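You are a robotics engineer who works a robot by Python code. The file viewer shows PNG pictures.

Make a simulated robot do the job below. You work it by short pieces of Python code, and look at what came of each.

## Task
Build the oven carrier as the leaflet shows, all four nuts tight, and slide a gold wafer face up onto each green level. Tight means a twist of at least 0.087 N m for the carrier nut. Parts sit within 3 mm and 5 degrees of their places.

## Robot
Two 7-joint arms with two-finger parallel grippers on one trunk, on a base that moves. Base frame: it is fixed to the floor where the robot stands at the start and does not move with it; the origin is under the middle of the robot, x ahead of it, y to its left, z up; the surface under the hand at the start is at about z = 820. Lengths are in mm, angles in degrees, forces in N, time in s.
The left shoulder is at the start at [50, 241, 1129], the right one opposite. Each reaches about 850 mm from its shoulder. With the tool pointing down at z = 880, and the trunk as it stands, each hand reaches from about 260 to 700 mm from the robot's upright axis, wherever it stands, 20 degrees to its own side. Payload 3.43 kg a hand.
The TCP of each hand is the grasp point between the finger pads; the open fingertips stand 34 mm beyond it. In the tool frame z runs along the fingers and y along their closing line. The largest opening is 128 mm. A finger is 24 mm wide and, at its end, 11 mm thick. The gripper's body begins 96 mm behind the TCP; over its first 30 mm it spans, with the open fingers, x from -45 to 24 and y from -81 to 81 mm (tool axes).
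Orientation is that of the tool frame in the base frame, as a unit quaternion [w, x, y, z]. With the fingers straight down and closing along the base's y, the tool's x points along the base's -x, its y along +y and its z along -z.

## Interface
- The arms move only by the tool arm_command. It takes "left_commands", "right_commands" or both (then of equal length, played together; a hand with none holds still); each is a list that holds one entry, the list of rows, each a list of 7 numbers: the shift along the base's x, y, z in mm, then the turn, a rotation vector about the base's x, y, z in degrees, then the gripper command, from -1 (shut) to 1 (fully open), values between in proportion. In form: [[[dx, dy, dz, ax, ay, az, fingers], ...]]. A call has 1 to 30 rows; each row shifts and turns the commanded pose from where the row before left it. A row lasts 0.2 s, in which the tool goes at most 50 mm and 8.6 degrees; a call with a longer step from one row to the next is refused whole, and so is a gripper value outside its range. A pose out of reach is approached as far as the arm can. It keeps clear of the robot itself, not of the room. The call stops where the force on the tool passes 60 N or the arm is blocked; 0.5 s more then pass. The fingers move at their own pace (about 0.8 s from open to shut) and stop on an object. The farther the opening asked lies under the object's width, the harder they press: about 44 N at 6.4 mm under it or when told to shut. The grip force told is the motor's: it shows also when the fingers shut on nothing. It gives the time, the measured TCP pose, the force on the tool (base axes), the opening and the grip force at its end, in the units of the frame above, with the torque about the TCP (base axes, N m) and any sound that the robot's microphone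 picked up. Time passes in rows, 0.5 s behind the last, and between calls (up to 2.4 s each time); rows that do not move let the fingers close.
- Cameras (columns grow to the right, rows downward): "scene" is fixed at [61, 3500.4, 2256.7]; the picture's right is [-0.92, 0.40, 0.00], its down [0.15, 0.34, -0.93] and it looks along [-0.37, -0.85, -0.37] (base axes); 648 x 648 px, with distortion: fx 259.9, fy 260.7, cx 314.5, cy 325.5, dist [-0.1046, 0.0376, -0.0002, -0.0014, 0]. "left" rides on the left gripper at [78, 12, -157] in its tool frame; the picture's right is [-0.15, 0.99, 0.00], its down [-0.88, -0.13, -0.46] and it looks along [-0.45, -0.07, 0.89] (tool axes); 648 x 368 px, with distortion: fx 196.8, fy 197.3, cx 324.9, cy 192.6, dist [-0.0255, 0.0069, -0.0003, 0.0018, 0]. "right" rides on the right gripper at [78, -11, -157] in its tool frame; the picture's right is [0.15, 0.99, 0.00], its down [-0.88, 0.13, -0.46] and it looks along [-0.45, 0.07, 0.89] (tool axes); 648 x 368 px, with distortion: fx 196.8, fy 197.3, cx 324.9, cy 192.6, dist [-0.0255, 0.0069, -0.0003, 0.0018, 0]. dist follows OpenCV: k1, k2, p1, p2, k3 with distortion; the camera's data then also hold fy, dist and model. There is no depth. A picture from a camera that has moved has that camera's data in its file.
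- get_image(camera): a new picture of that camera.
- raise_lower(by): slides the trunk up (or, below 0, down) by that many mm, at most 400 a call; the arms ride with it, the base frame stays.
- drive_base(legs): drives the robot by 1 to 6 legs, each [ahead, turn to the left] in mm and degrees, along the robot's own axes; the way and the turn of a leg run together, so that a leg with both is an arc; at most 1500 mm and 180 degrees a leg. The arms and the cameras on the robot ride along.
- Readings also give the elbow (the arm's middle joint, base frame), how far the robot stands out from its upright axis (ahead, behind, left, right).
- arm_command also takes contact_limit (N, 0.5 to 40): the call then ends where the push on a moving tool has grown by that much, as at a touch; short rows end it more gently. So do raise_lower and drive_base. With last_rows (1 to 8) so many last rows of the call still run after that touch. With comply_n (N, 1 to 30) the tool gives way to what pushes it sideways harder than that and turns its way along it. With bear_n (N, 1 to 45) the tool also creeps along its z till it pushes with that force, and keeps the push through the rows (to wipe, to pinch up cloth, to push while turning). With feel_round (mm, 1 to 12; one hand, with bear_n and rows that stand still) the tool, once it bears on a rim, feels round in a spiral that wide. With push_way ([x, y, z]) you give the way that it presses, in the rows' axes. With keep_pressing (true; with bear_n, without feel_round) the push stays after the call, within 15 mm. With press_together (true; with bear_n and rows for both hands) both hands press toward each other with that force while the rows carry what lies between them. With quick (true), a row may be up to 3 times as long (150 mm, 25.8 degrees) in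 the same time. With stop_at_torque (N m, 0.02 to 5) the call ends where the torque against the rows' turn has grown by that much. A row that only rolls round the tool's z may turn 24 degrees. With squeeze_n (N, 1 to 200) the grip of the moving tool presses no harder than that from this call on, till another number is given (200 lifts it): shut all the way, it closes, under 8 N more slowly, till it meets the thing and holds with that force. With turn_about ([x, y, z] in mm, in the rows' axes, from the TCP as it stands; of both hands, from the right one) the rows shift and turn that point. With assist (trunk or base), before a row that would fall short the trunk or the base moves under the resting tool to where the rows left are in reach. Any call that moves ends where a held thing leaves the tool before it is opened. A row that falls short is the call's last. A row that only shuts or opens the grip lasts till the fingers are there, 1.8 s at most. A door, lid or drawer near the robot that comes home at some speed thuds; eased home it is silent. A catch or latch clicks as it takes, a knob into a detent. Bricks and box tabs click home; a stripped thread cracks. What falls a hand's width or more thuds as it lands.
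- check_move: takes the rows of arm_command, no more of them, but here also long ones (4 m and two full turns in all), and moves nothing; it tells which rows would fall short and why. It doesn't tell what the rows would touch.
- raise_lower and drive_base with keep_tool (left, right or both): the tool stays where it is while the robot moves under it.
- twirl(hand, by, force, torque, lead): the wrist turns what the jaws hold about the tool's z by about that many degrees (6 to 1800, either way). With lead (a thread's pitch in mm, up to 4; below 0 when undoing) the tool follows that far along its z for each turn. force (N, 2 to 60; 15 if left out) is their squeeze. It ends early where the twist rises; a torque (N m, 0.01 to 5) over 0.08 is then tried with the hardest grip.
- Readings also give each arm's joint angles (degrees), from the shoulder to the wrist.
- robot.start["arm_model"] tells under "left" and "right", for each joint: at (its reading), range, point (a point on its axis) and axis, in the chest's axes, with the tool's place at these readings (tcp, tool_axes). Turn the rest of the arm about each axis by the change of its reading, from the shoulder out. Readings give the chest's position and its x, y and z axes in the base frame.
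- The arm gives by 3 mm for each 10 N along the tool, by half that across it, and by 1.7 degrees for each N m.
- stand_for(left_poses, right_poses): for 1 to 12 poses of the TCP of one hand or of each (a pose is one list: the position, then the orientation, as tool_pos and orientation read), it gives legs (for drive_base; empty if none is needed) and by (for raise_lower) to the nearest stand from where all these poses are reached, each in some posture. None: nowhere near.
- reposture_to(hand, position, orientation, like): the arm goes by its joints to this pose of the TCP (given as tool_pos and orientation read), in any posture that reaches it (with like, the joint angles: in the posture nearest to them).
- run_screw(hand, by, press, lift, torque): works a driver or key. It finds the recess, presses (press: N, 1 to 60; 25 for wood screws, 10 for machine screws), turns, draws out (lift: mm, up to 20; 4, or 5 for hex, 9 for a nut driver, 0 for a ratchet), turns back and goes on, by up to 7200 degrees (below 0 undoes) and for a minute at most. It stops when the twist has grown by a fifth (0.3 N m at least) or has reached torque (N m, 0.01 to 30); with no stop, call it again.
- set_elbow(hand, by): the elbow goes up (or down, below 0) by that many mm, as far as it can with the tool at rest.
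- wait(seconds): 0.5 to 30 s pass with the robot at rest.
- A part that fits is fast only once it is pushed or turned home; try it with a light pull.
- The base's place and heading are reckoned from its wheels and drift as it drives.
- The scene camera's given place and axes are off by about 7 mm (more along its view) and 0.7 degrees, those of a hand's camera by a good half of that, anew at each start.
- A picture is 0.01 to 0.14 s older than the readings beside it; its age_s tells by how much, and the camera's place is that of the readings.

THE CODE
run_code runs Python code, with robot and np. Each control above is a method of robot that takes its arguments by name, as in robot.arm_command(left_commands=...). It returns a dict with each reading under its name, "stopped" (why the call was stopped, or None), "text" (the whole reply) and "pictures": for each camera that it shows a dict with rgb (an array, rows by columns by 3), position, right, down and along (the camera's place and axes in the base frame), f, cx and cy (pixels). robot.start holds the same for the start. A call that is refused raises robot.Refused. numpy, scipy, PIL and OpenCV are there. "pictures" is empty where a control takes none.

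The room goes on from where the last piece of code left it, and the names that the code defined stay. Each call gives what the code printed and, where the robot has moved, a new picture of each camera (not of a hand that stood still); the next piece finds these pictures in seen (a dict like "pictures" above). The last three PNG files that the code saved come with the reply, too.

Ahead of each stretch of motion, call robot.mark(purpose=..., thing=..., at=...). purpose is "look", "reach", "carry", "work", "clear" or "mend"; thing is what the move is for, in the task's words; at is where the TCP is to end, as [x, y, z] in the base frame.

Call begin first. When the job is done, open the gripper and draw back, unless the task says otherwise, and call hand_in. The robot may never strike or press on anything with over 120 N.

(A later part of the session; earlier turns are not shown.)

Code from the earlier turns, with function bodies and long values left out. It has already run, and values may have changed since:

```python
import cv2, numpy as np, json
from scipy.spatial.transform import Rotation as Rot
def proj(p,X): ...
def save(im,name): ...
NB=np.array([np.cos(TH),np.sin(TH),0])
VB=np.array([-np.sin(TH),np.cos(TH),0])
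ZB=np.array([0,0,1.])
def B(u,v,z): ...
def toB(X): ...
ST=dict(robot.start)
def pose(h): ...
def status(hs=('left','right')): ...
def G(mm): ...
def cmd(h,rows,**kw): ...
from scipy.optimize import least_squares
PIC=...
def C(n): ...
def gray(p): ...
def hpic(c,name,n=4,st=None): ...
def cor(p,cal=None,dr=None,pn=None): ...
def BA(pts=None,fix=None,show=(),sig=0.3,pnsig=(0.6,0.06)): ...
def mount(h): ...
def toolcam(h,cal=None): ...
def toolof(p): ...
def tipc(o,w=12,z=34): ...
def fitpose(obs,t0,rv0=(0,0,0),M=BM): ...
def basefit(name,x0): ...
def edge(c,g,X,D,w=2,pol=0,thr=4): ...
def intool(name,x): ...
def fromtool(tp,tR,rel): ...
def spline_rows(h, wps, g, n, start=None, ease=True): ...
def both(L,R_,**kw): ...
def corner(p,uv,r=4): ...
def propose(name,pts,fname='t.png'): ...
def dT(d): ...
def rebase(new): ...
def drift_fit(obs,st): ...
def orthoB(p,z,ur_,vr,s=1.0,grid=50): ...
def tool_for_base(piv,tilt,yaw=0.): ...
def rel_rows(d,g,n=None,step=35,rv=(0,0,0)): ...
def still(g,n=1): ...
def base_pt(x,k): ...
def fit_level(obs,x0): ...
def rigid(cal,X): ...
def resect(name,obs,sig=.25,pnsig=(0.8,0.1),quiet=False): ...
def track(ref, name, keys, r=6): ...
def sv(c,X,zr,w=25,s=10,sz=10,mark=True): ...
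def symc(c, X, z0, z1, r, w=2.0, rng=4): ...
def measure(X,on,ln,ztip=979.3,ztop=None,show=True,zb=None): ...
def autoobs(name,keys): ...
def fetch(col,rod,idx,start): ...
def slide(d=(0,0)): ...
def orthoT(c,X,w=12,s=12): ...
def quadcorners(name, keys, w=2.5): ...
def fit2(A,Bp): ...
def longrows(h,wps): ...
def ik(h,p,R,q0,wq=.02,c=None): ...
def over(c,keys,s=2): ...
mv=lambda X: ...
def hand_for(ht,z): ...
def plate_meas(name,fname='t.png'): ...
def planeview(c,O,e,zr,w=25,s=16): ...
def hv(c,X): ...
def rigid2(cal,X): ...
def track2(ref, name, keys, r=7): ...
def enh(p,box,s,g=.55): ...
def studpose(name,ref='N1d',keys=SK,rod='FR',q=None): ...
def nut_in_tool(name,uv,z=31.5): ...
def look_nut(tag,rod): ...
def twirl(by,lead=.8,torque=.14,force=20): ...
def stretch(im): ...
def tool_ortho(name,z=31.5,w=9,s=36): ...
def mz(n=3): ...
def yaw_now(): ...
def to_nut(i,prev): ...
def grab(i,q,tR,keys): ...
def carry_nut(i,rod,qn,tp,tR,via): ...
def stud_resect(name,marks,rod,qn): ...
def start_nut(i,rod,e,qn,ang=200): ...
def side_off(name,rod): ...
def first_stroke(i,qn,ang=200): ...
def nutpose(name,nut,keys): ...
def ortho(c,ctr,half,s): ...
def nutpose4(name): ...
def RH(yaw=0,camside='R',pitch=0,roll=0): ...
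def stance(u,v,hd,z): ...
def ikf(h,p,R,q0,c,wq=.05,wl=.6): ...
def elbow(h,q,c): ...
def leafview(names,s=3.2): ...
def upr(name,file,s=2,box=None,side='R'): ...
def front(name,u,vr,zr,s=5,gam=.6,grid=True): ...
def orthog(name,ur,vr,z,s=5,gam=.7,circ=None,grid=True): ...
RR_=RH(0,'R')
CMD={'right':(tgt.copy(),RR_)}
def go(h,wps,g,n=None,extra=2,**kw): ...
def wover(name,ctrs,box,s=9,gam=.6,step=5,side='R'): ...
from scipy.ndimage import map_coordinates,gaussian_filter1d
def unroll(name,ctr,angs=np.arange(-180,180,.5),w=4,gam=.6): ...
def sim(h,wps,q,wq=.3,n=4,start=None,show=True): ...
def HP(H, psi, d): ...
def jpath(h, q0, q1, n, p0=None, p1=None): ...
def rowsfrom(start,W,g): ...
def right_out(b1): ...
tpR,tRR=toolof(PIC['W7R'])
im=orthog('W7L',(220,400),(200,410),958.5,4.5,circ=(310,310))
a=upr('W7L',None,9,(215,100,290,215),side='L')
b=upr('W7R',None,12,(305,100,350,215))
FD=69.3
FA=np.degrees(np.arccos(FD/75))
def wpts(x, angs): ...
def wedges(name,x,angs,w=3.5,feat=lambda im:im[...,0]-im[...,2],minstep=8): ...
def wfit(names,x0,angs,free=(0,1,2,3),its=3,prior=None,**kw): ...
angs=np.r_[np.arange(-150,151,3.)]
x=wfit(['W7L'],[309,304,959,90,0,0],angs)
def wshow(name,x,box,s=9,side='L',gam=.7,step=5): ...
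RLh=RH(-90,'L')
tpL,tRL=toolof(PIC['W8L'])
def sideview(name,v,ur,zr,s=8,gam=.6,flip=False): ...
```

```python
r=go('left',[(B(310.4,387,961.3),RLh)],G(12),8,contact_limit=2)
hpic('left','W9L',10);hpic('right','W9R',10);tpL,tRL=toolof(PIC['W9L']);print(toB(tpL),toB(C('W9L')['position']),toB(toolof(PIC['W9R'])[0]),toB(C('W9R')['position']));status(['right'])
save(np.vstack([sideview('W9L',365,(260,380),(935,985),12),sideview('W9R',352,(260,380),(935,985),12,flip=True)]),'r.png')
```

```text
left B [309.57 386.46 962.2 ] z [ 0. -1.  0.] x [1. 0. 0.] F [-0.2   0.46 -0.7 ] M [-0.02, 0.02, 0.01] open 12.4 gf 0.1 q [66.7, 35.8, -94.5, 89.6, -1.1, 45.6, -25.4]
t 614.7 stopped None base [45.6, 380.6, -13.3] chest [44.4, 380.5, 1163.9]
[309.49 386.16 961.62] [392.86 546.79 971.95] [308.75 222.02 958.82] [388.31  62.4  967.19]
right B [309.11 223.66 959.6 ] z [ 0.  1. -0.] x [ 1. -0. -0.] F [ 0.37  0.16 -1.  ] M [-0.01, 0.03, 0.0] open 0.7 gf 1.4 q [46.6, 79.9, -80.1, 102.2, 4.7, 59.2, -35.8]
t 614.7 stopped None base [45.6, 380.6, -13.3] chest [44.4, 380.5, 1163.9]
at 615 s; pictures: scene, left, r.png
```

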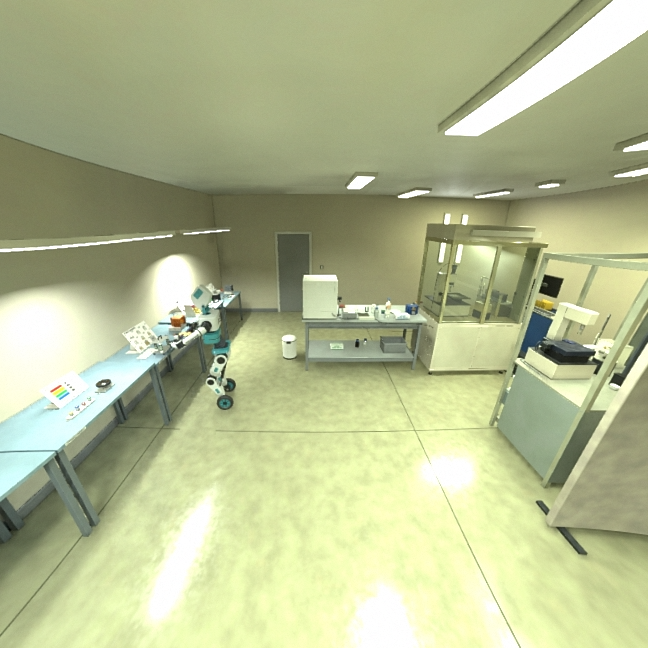

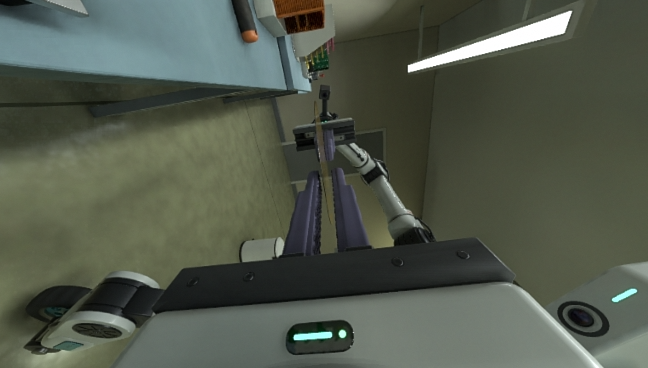

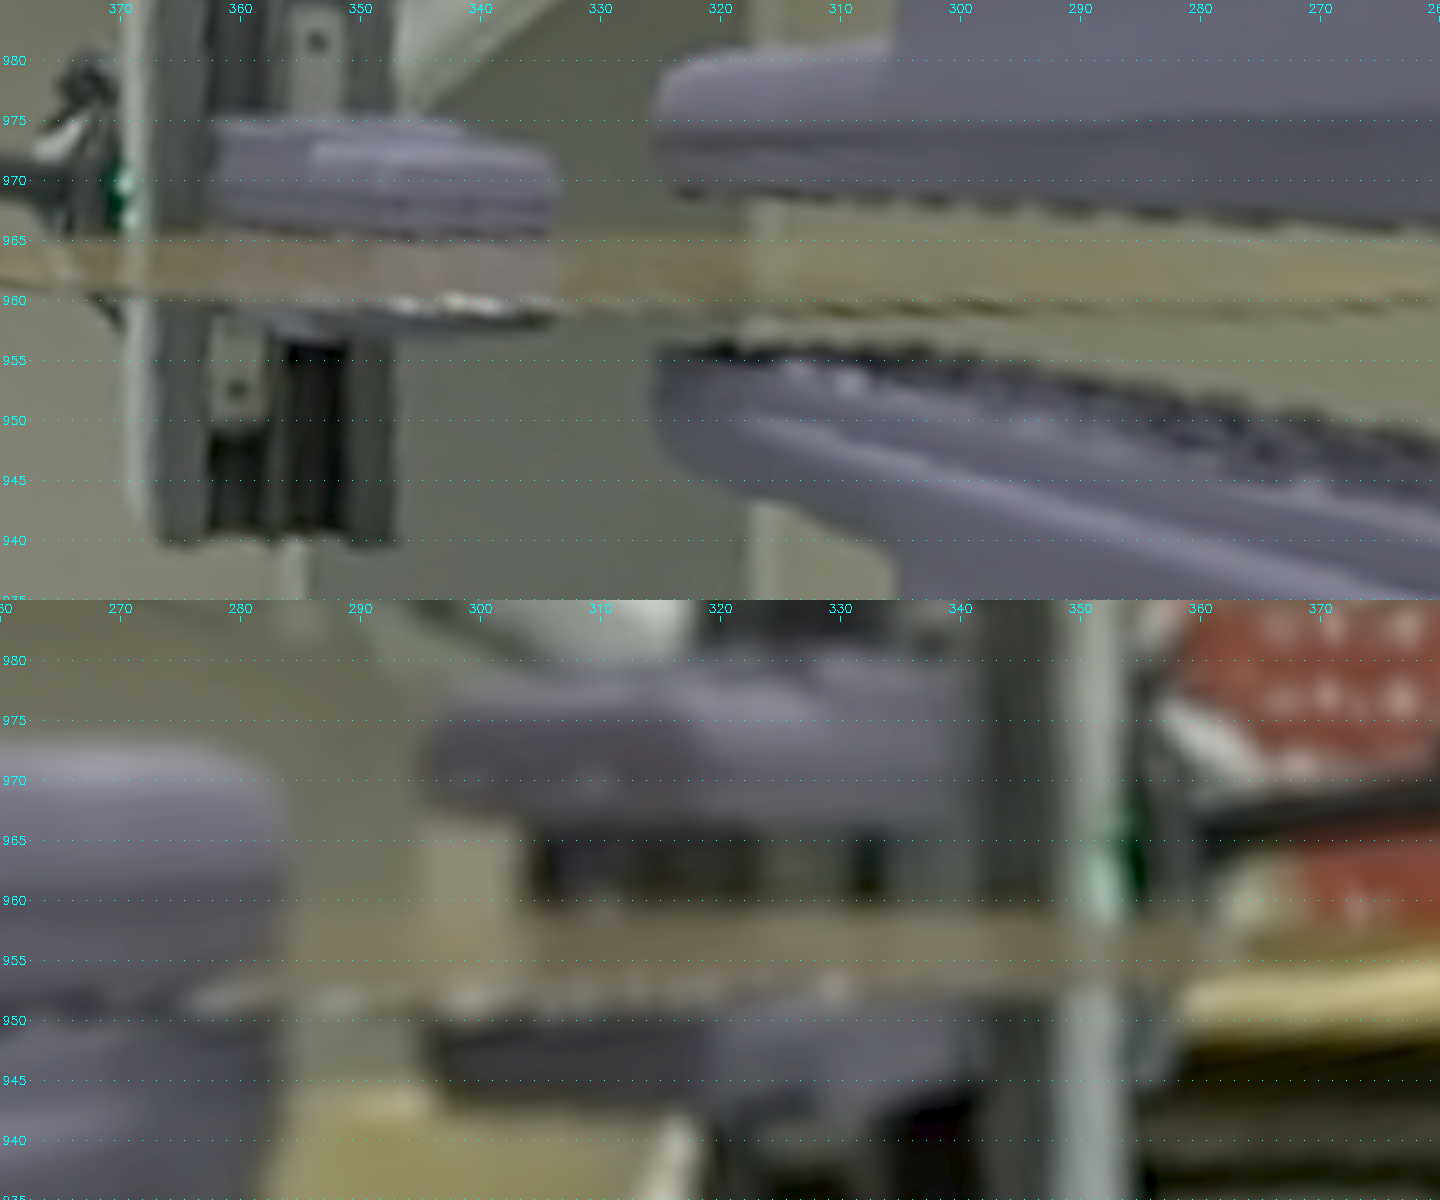

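```python
r=cmd('left',[[0,0,-1.9,0,0,0,G(12)]]+still(G(12),2));CMD['left']=(CMD['left'][0]+[0,0,-1.9],RLh);status(['left'])
def meet(tag):
    hpic('left',tag+'L',10);hpic('right',tag+'R',10);print(toB(toolof(PIC[tag+'L'])[0]),toB(C(tag+'L')['position']),toB(toolof(PIC[tag+'R'])[0]),toB(C(tag+'R')['position']))
    save(np.vstack([sideview(tag+'L',365,(260,380),(935,985),12),sideview(tag+'R',352,(260,380),(935,985),12,flip=True)]),'r.png')
meet('W10')
```

```text
left B [309.82 386.13 959.7 ] z [ 0. -1.  0.] x [1. 0. 0.] F [-0.45  0.78  0.5 ] M [0.0, 0.0, 0.0] open 12.4 gf 0.1 q [66.4, 35.7, -94.4, 89.4, -1.2, 45.7, -25.6]
t 615.4 stopped None base [45.6, 380.6, -13.3] chest [44.4, 380.5, 1163.9]
[309.15 385.91 958.82] [392.4  546.59 969.14] [308.65 221.97 958.82] [388.22  62.36 967.19]
at 615 s; pictures: scene, r.png
```

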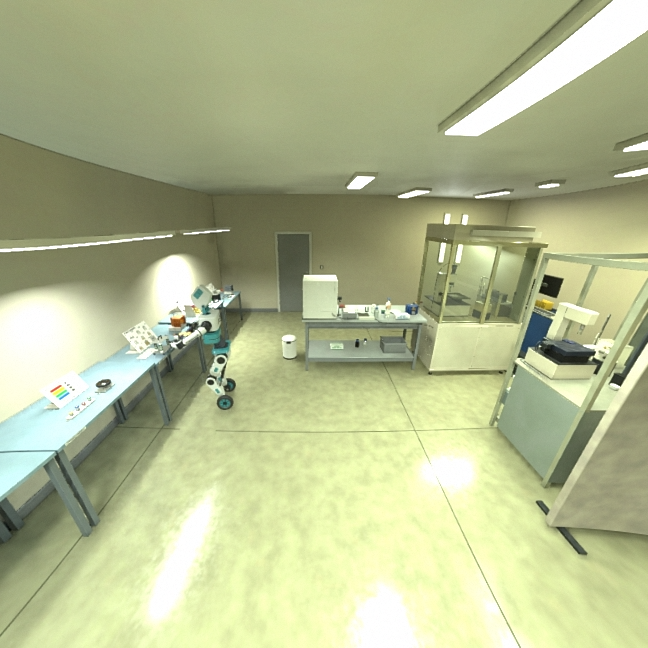

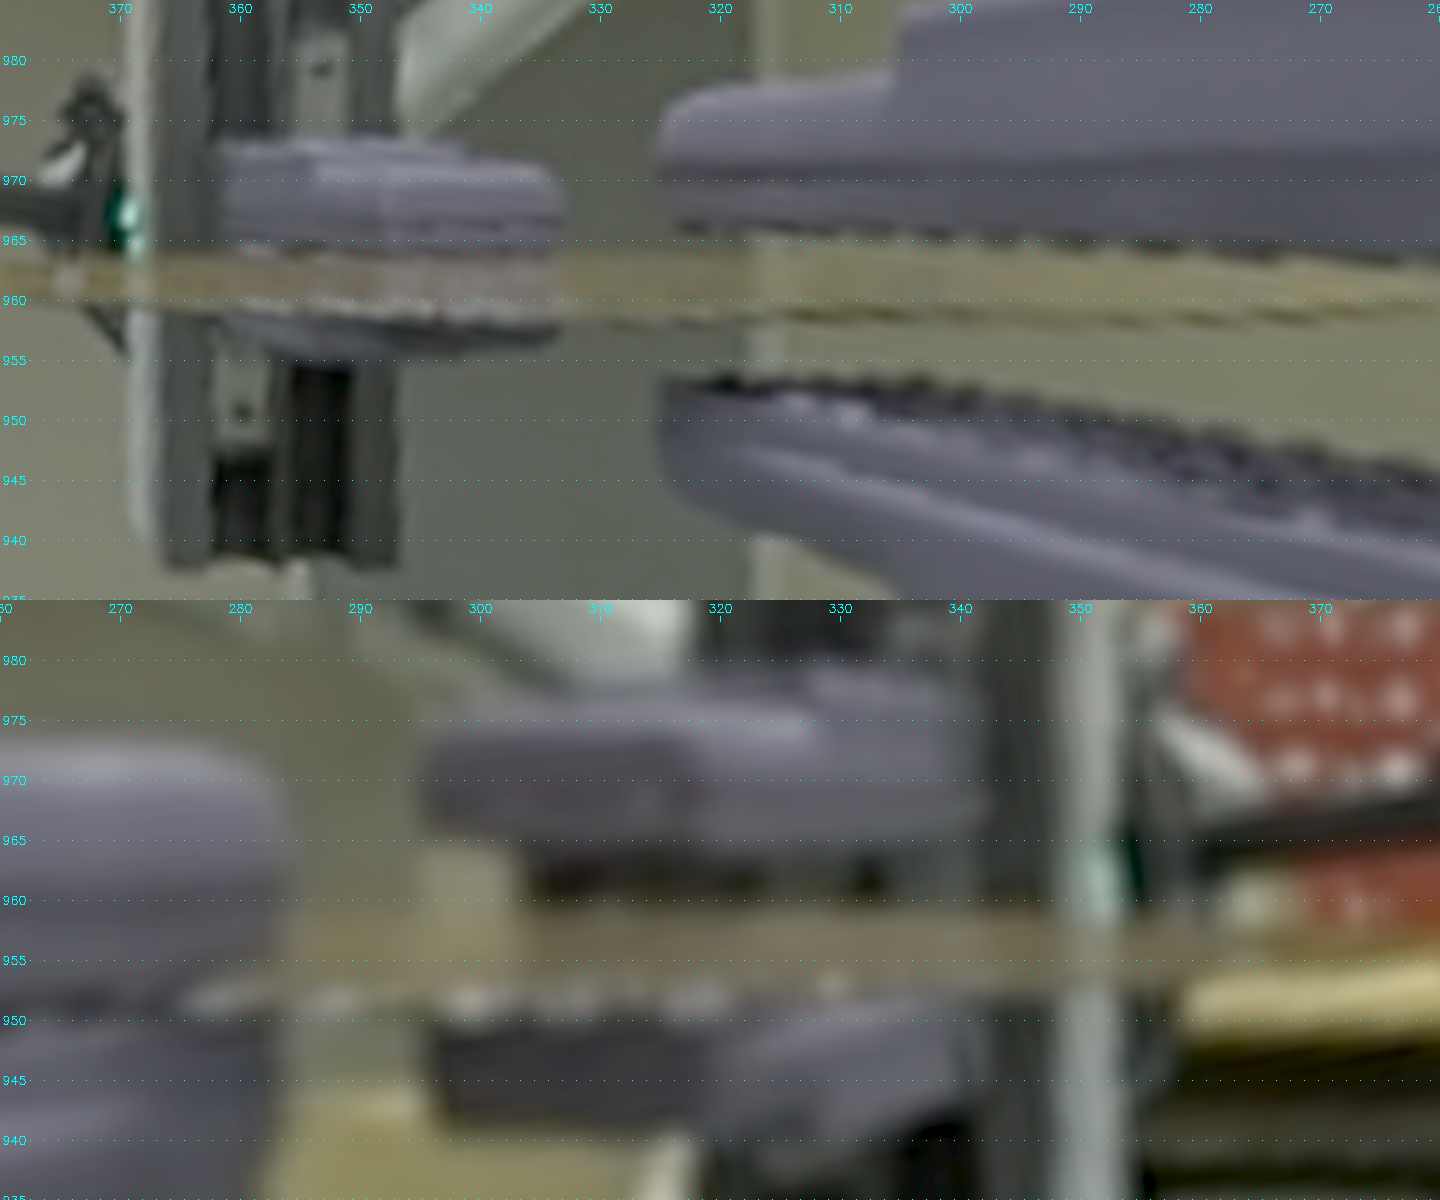

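```python
r=cmd('left',still(-1,3),squeeze_n=7.5);status();print(ST['left_mean force'],ST['right_mean force'],[l for l in r['text'].split('\n') if not l.startswith(('left_','right_','trunk','robot x','stands','chest'))])
meet('W11')
```

```text
left B [309.86 386.04 959.7 ] z [-0. -1.  0.] x [ 1. -0.  0.] F [-0.07  1.17 -0.1 ] M [0.01, 0.03, -0.04] open 0.1 gf 41.4 q [66.4, 35.7, -94.4, 89.3, -1.1, 45.7, -25.6]
right B [309.11 223.66 959.5 ] z [ 0.  1. -0.] x [ 1. -0. -0.] F [ 0.26 -1.09 -0.5 ] M [-0.06, 0.02, -0.02] open 0.7 gf 1.0 q [46.6, 79.9, -80.1, 102.2, 4.7, 59.2, -35.8]
t 616.8 stopped None base [45.6, 380.6, -13.3] chest [44.4, 380.5, 1163.9]
[-0.2, 0.1, 0.07] [-0.28, -0.07, -0.21] ['clock: 616.8', "left joints allow a turn about the tool's z of: [180.0, -230.0]"]
[309.16 385.82 958.86] [392.44 546.5  969.04] [308.64 221.97 958.76] [388.22  62.36 967.19]
at 617 s; pictures: scene, left, r.png
```

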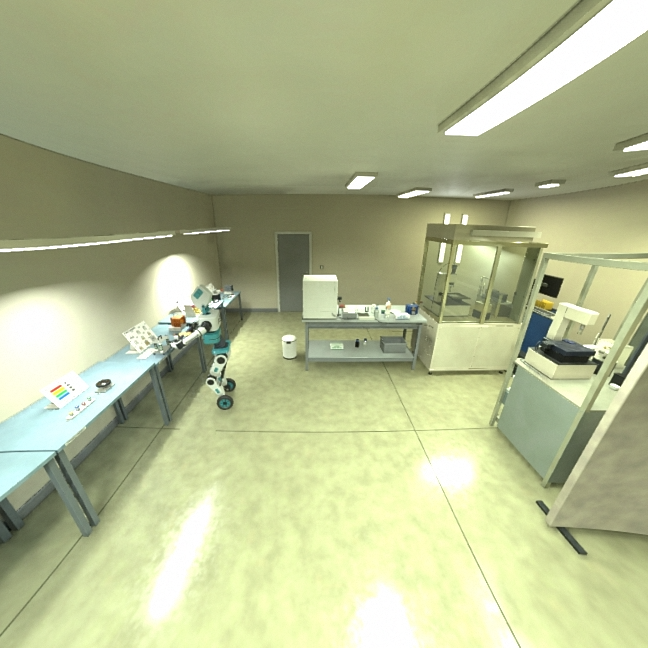

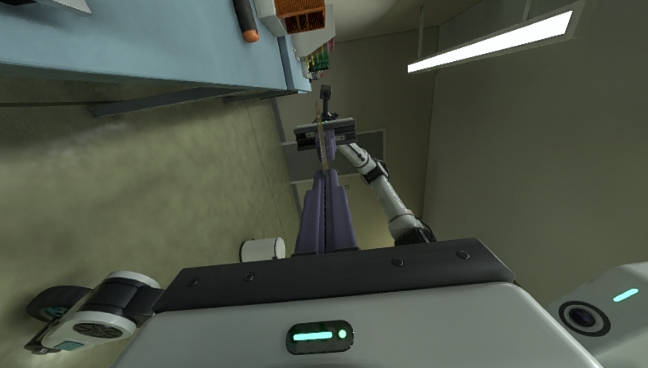

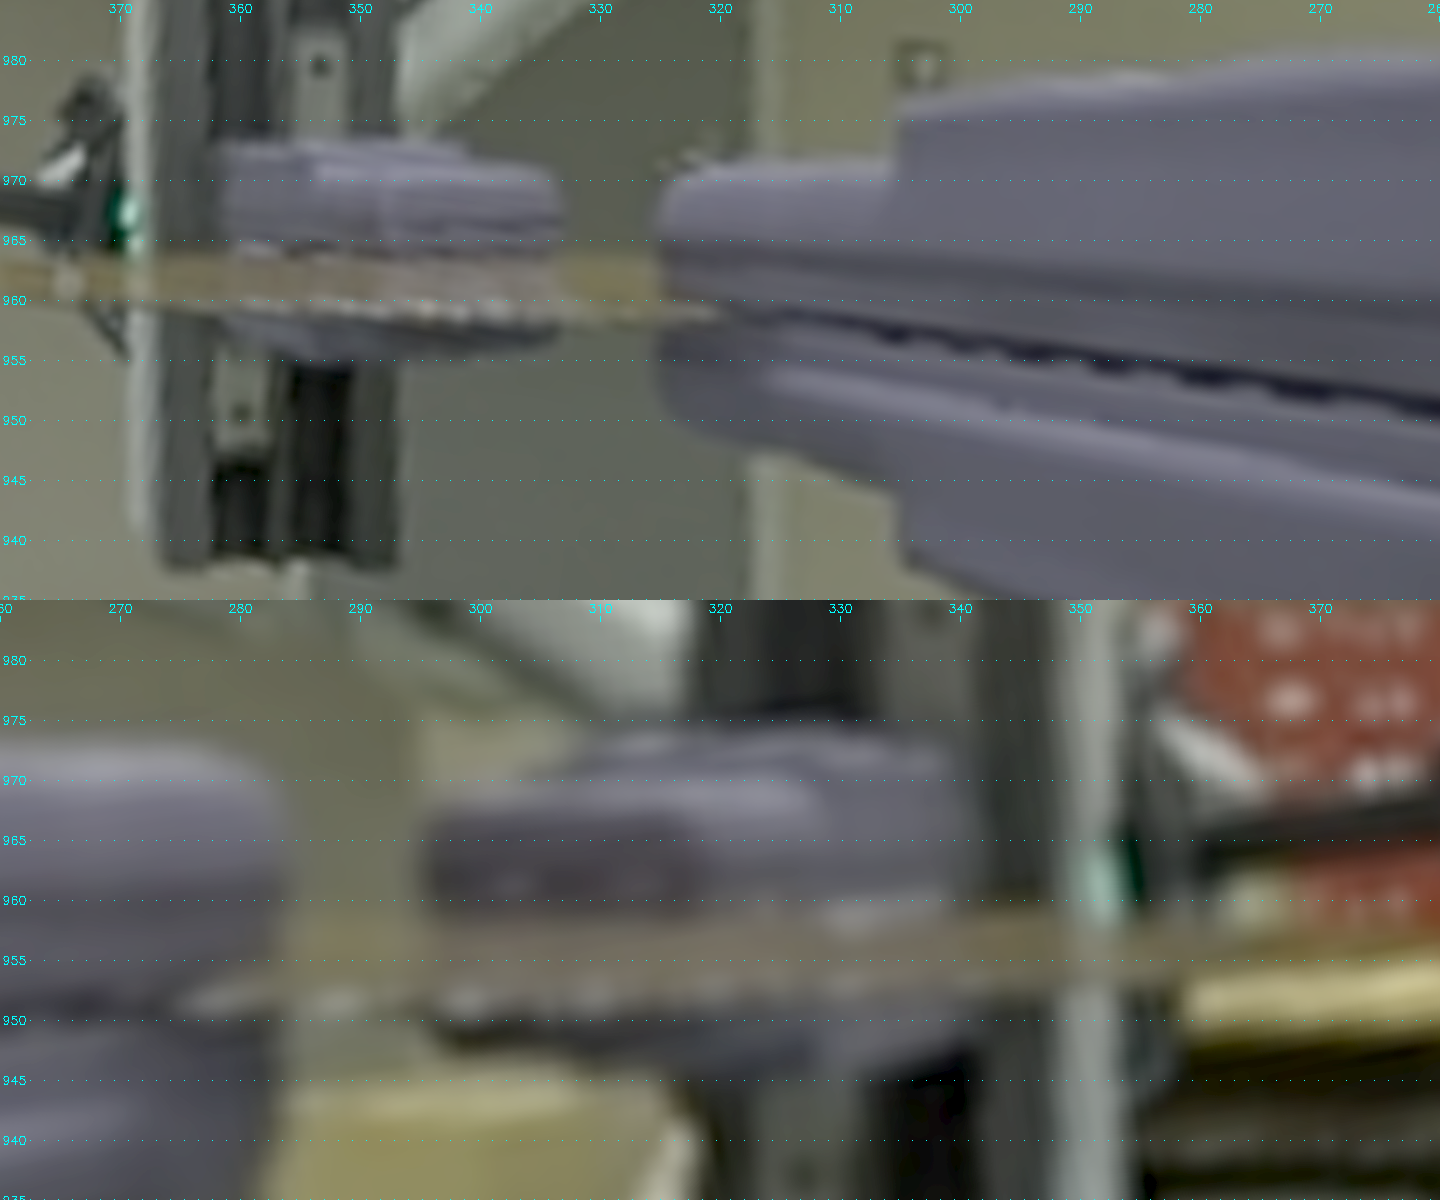

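```python
r=cmd('left',still(-1,2),squeeze_n=200);status(['left'])
if ST['left_grip_force']>20 and not r['stopped']:
    robot.mark(purpose='clear',thing='gold wafer 1 (right hand lets go)',at=list(map(float,B(310,178,960))))
    r=cmd('right',still(G(11.5),1));status()
    meet('W12')
```

```text
left B [309.86 386.04 959.7 ] z [-0. -1.  0.] x [ 1. -0.  0.] F [-0.02 -0.45  1.  ] M [0.0, 0.02, 0.02] open 0.1 gf 40.7 q [66.4, 35.7, -94.4, 89.3, -1.1, 45.7, -25.6]
t 617.3 stopped None base [45.6, 380.6, -13.3] chest [44.4, 380.5, 1163.9]
left B [309.86 386.04 959.5 ] z [-0. -1.  0.] x [ 1. -0.  0.] F [ 0.28 -0.64 -0.1 ] M [0.05, -0.04, -0.01] open 0.1 gf 41.0 q [66.5, 35.7, -94.5, 89.4, -1.2, 45.7, -25.6]
right B [309.11 223.66 959.6 ] z [ 0.  1. -0.] x [ 1. -0. -0.] F [-0.68  0.8   0.  ] M [0.03, 0.04, 0.02] open 11.7 gf 0.0 q [46.6, 79.9, -80.1, 102.2, 4.7, 59.2, -35.8]
t 618.5 stopped None base [45.6, 380.6, -13.3] chest [44.4, 380.5, 1163.9]
[309.16 385.84 958.63] [392.44 546.5  969.05] [308.74 222.01 958.83] [388.31  62.4  967.29]
at 619 s; pictures: scene, right, r.png
```

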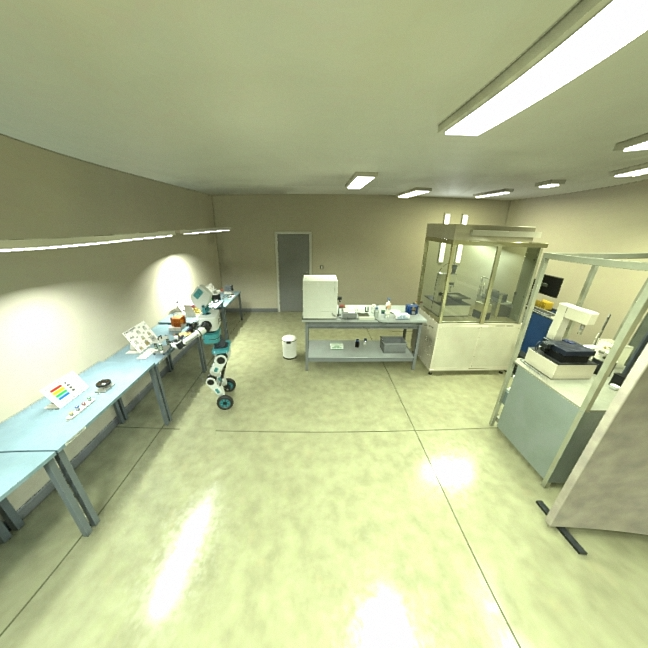

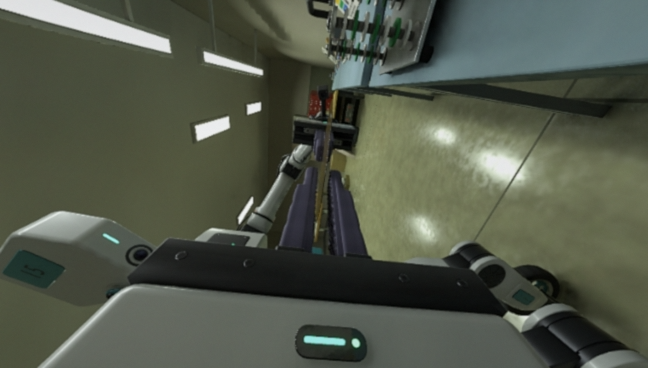

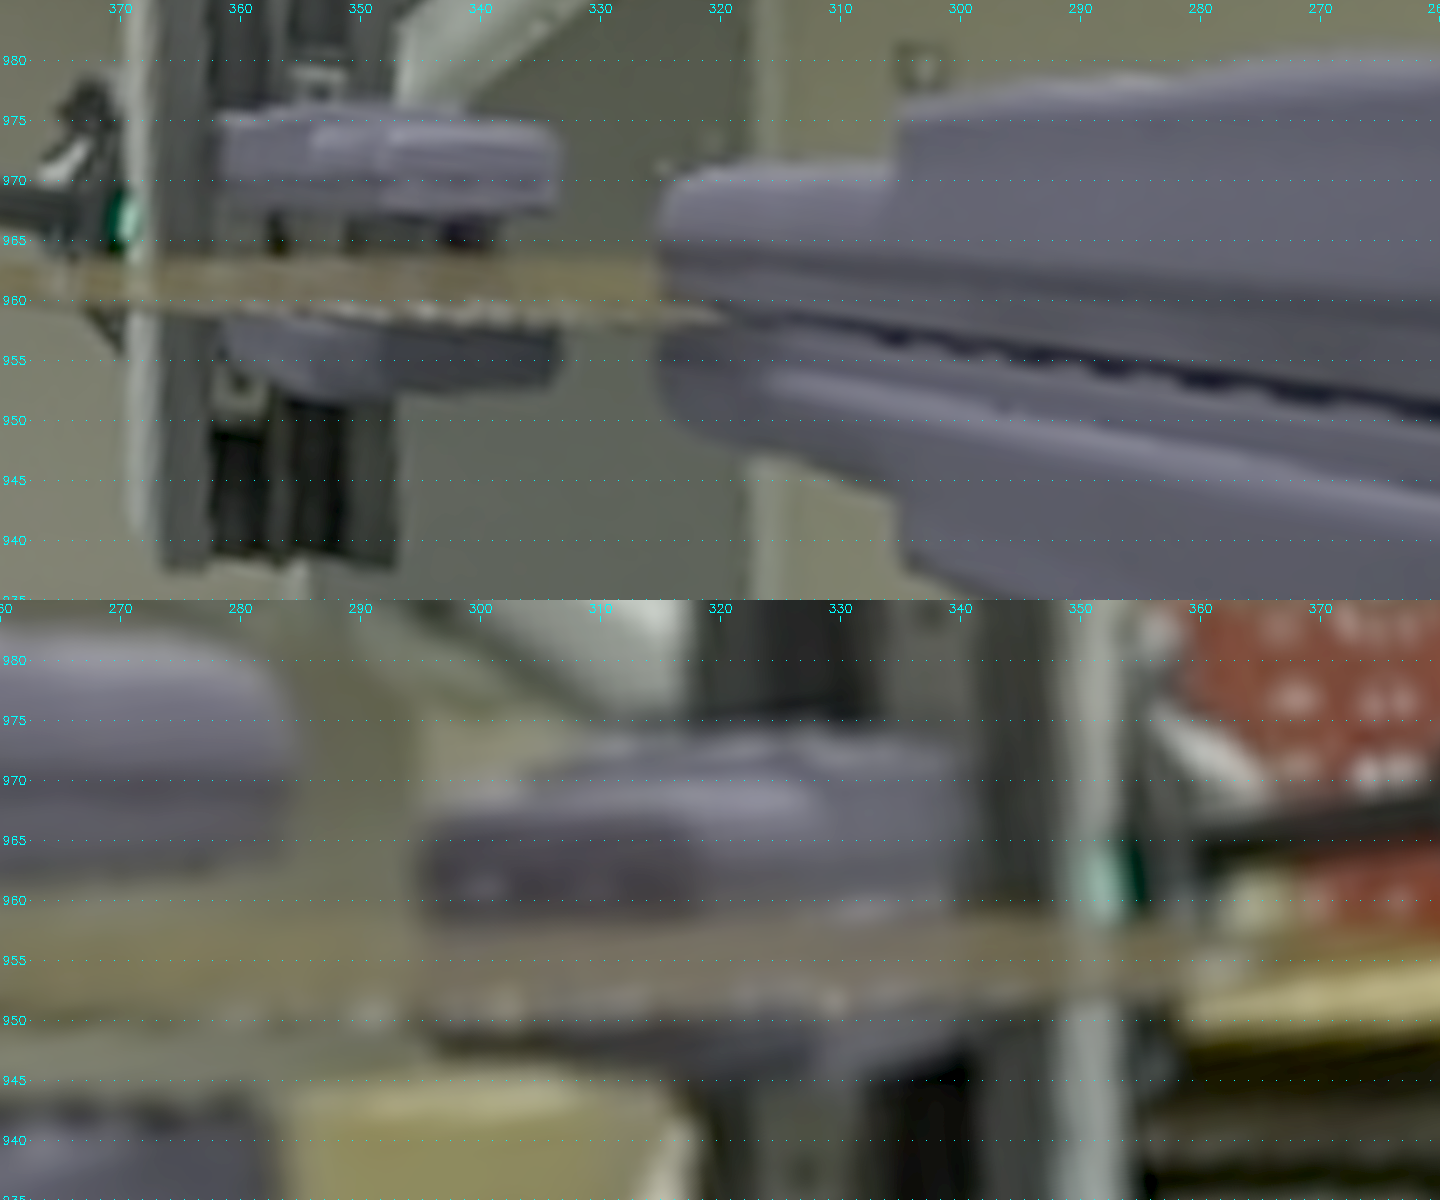

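```python
def left_in(z,v=509.,u=392.):
    p=toB(CMD['left'][0]);z0=p[2];dz=z-z0
    return [(B(p[0],p[1]+35,z0),RLh),(HP(B(340,412,z0+.35*dz),-58,80),RH(-58,'L')),(HP(B(366,478,z0+.8*dz),-27,80),RH(-27,'L')),(HP(B(u,v,z),0,80),RH(0,'L'))]
def right_back(z,v=-213.):
    p=toB(CMD['right'][0]);z0=p[2];dz=z-z0
    return [(B(p[0],p[1]-45,z0),RH(90,'R')),(B(335,70,z0+.3*dz),RH(65,'R')),(B(375,-70,z0+.65*dz),RH(33,'R')),(B(450,-190,z0+.95*dz),RH(5,'R')),(B(521,v,z),RR_)]
def part(zl,zr,vl=509.,ul=392.,mark=None):
    WL=left_in(zl,vl,ul);WR=right_back(zr)
    rL=spline_rows('left',WL,-1,27,start=CMD['left'])+still(-1,3);rR=spline_rows('right',WR,G(11.5),27,start=CMD['right'])+still(G(11.5),3)
    t=both(rL,rR,check=True);print(len(rL),len(rR),t)
    if 'every row' not in t: return False
    robot.mark(purpose='carry',thing=mark,at=list(map(float,B(422,vl,zl-4))))
    r=both(rL,rR);status()
    if r['stopped']: CMD['left']=pose('left');CMD['right']=pose('right');return False
    CMD['left']=WL[-1];CMD['right']=WR[-1];return True
ok=part(886,945,mark='gold wafer 1 onto the lowest green level')
if ok:
    hpic('left','W13L',10);hpic('right','W13R',10);print(toB(toolof(PIC['W13L'])[0]),toB(C('W13L')['position']))
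    _=upr('W13L','l.png',2,side='L');save(front('W13L',484,(400,620),(815,990),6),'r.png')
```

```text
30 30 every row is in reach
left B [312.57 509.23 885.7 ] z [ 1. -0.  0.] x [0. 1. 0.] F [0.25 0.44 0.4 ] M [0.01, 0.05, 0.0] open 0.1 gf 41.7 q [-10.4, 19.4, -45.2, 117.5, -76.7, -38.9, -9.9]
right B [ 520.88 -212.11  944.  ] z [ 1. -0. -0.] x [-0. -1. -0.] F [ 0.26 -0.1  -0.6 ] M [-0.01, -0.03, -0.01] open 11.7 gf 0.1 q [47.9, 87.0, -91.1, 73.2, 90.5, 42.1, -80.9]
t 626.0 stopped None base [45.6, 380.6, -13.3] chest [45.8, 381.0, 1165.9]
[313.31 507.89 885.63] [152.68 591.29 895.54]
at 626 s; pictures: scene, right, left, l.png, r.png
```

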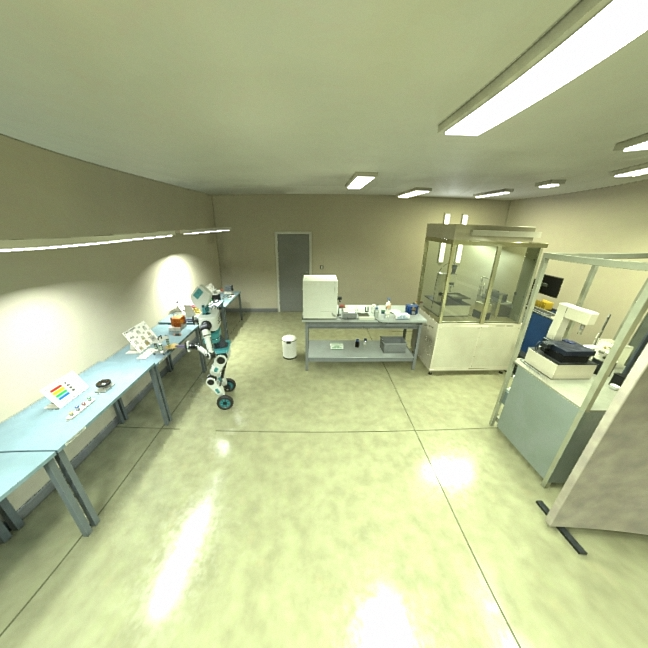

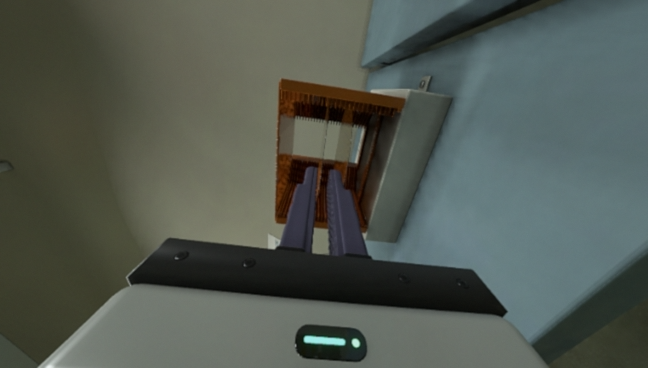

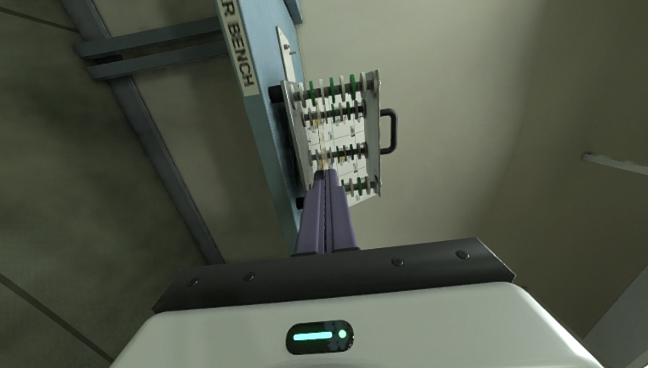

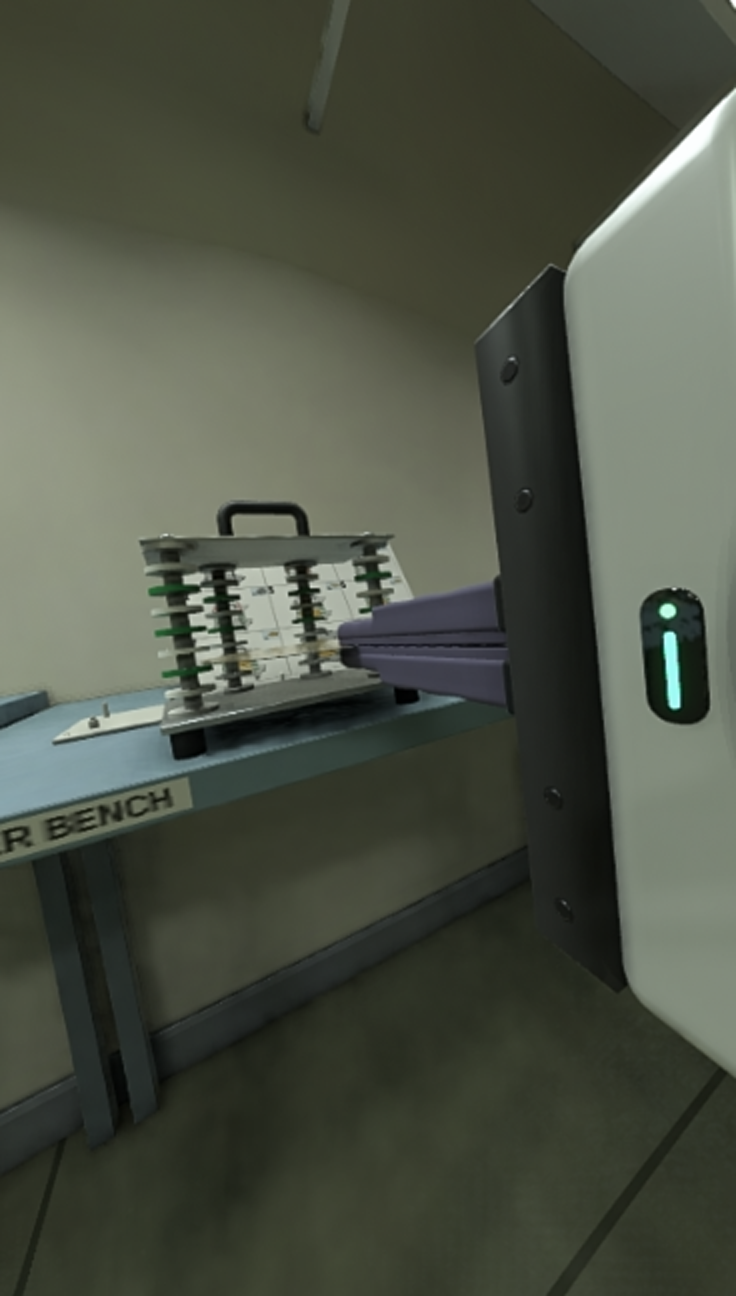

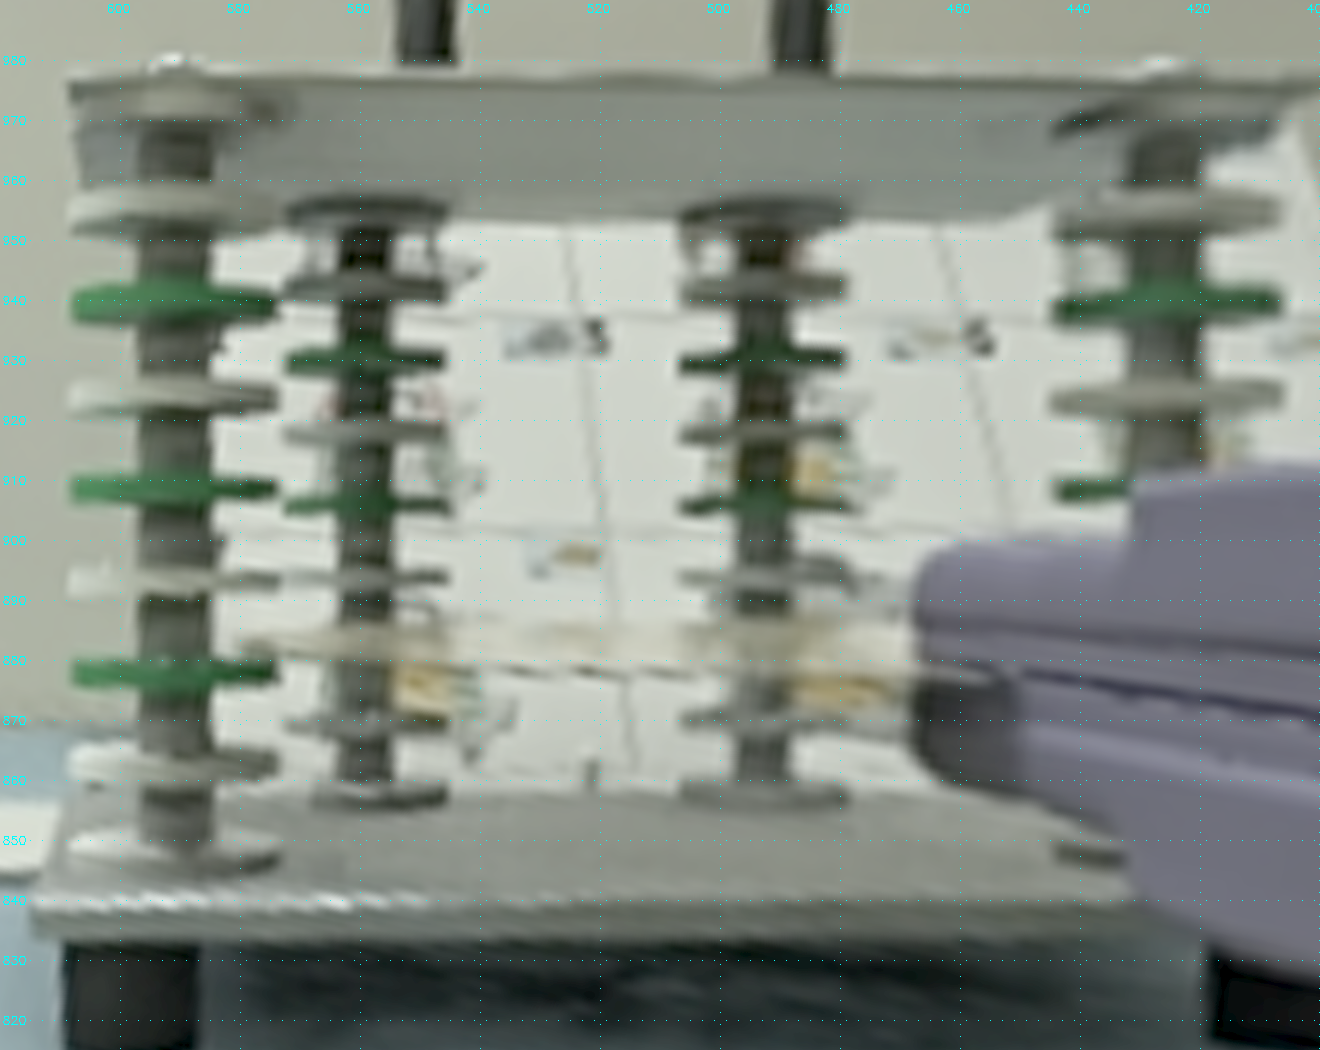

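```python
RL0=RH(0,'L')
p=toB(CMD['left'][0])
r=go('left',[(B(p[0]+64,p[1]+.3,p[2]-.5),RL0)],-1,8,contact_limit=2)
hpic('left','W14L',12);print(toB(toolof(PIC['W14L'])[0]),toB(C('W14L')['position']),ST['left_mean force'])
save(np.vstack([front('W14L',484,(400,620),(835,990),6),front('W14L',484,(530,618),(868,902),15)]),'r.png')
```

```text
left B [374.99 509.98 885.1 ] z [ 1. -0.  0.] x [0. 1. 0.] F [-0.13  0.05  0.7 ] M [0.02, 0.02, -0.01] open 0.1 gf 41.1 q [-0.6, 15.4, -43.7, 109.1, -69.2, -36.7, -12.8]
t 629.2 stopped None base [45.6, 380.6, -13.3] chest [45.8, 381.0, 1165.7]
[375.02 509.65 884.61] [214.23 592.75 894.54] [0.14, -0.04, 0.0]
at 629 s; pictures: scene, left, r.png
```

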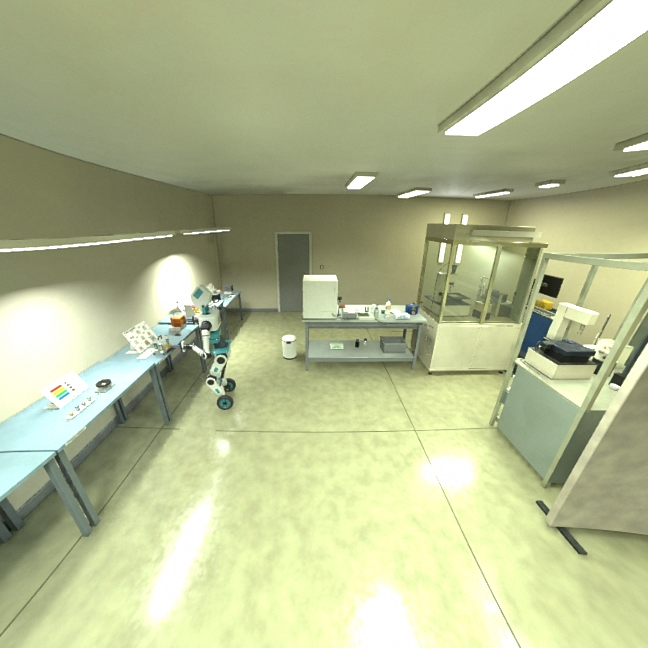

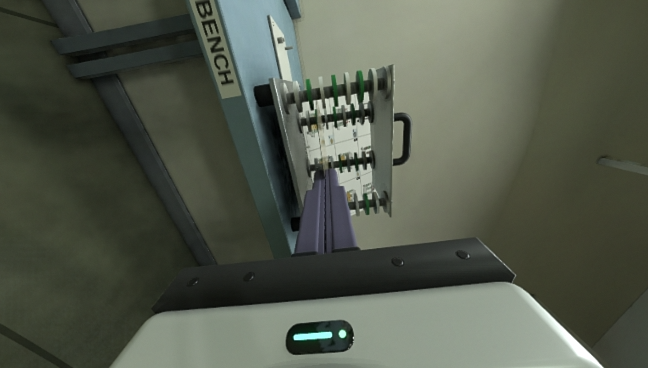

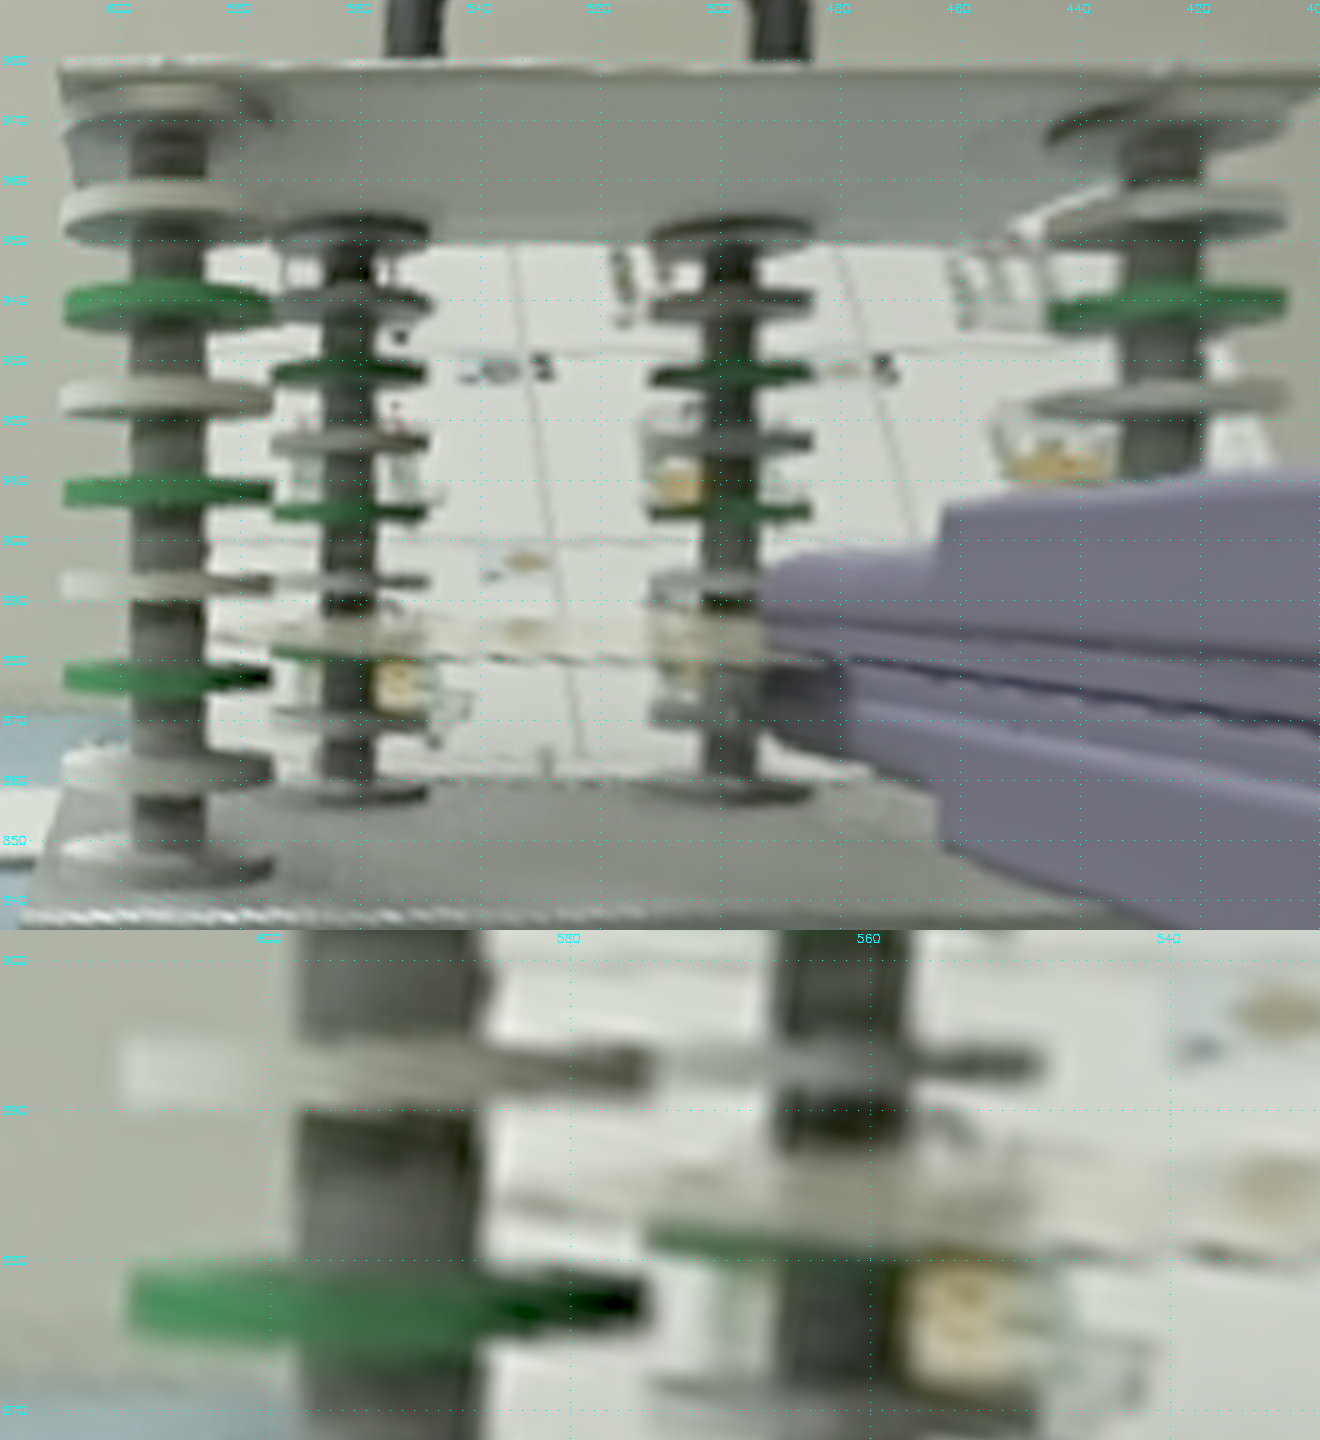

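```python
def slide_home(d1,dv,dz,g=-1):
    n=int(np.ceil(d1/5));rows=[[*map(float,B(d1/n,dv/n,dz/n)),0,0,0,g]]*n+[[*map(float,B(.7,0,0)),0,0,0,g]]*14
    p0=pose('left')[0];r=cmd('left',rows,contact_limit=1.8);status(['left']);print('went',toB(pose('left')[0]-p0),'of',d1,'+9.8; fast rows',n)
    CMD['left']=(pose('left')[0],RL0);return r
def carview(tag,z,ztop=990):
    hpic('left',tag,12);print(toB(toolof(PIC[tag])[0]),toB(C(tag)['position']))
    save(np.vstack([front(tag,480,(400,620),(835,ztop),6),front(tag,480,(530,618),(z-12,z+22),15)]),'r.png')
r=slide_home(38.5,-.2,-3);carview('W15L',880)
```

```text
STOPPED stopped in row 8 (left hand): the force on the tool changed by as much as was asked; the commanded pose now lies on the row's line, as far along as the tool got
left B [403.54 510.34 883.6 ] z [ 1. -0.  0.] x [0. 1. 0.] F [ 0.06 -1.39 -0.2 ] M [0.01, 0.04, -0.16] open 0.1 gf 41.6 q [3.5, 13.4, -42.9, 104.2, -67.3, -34.9, -12.7]
t 631.2 stopped stopped in row 8 (left hand): the force on the tool changed by as much as was asked; the commanded pose now lies on the row's line, as far along as the tool got base [45.6, 380.6, -13.3] chest [45.7, 380.8, 1165.7]
went [28.54  0.36 -1.5 ] of 38.5 +9.8; fast rows 8
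[404.85 509.03 883.44] [244.44 592.86 893.34]
at 631 s; pictures: scene, left, r.png
```

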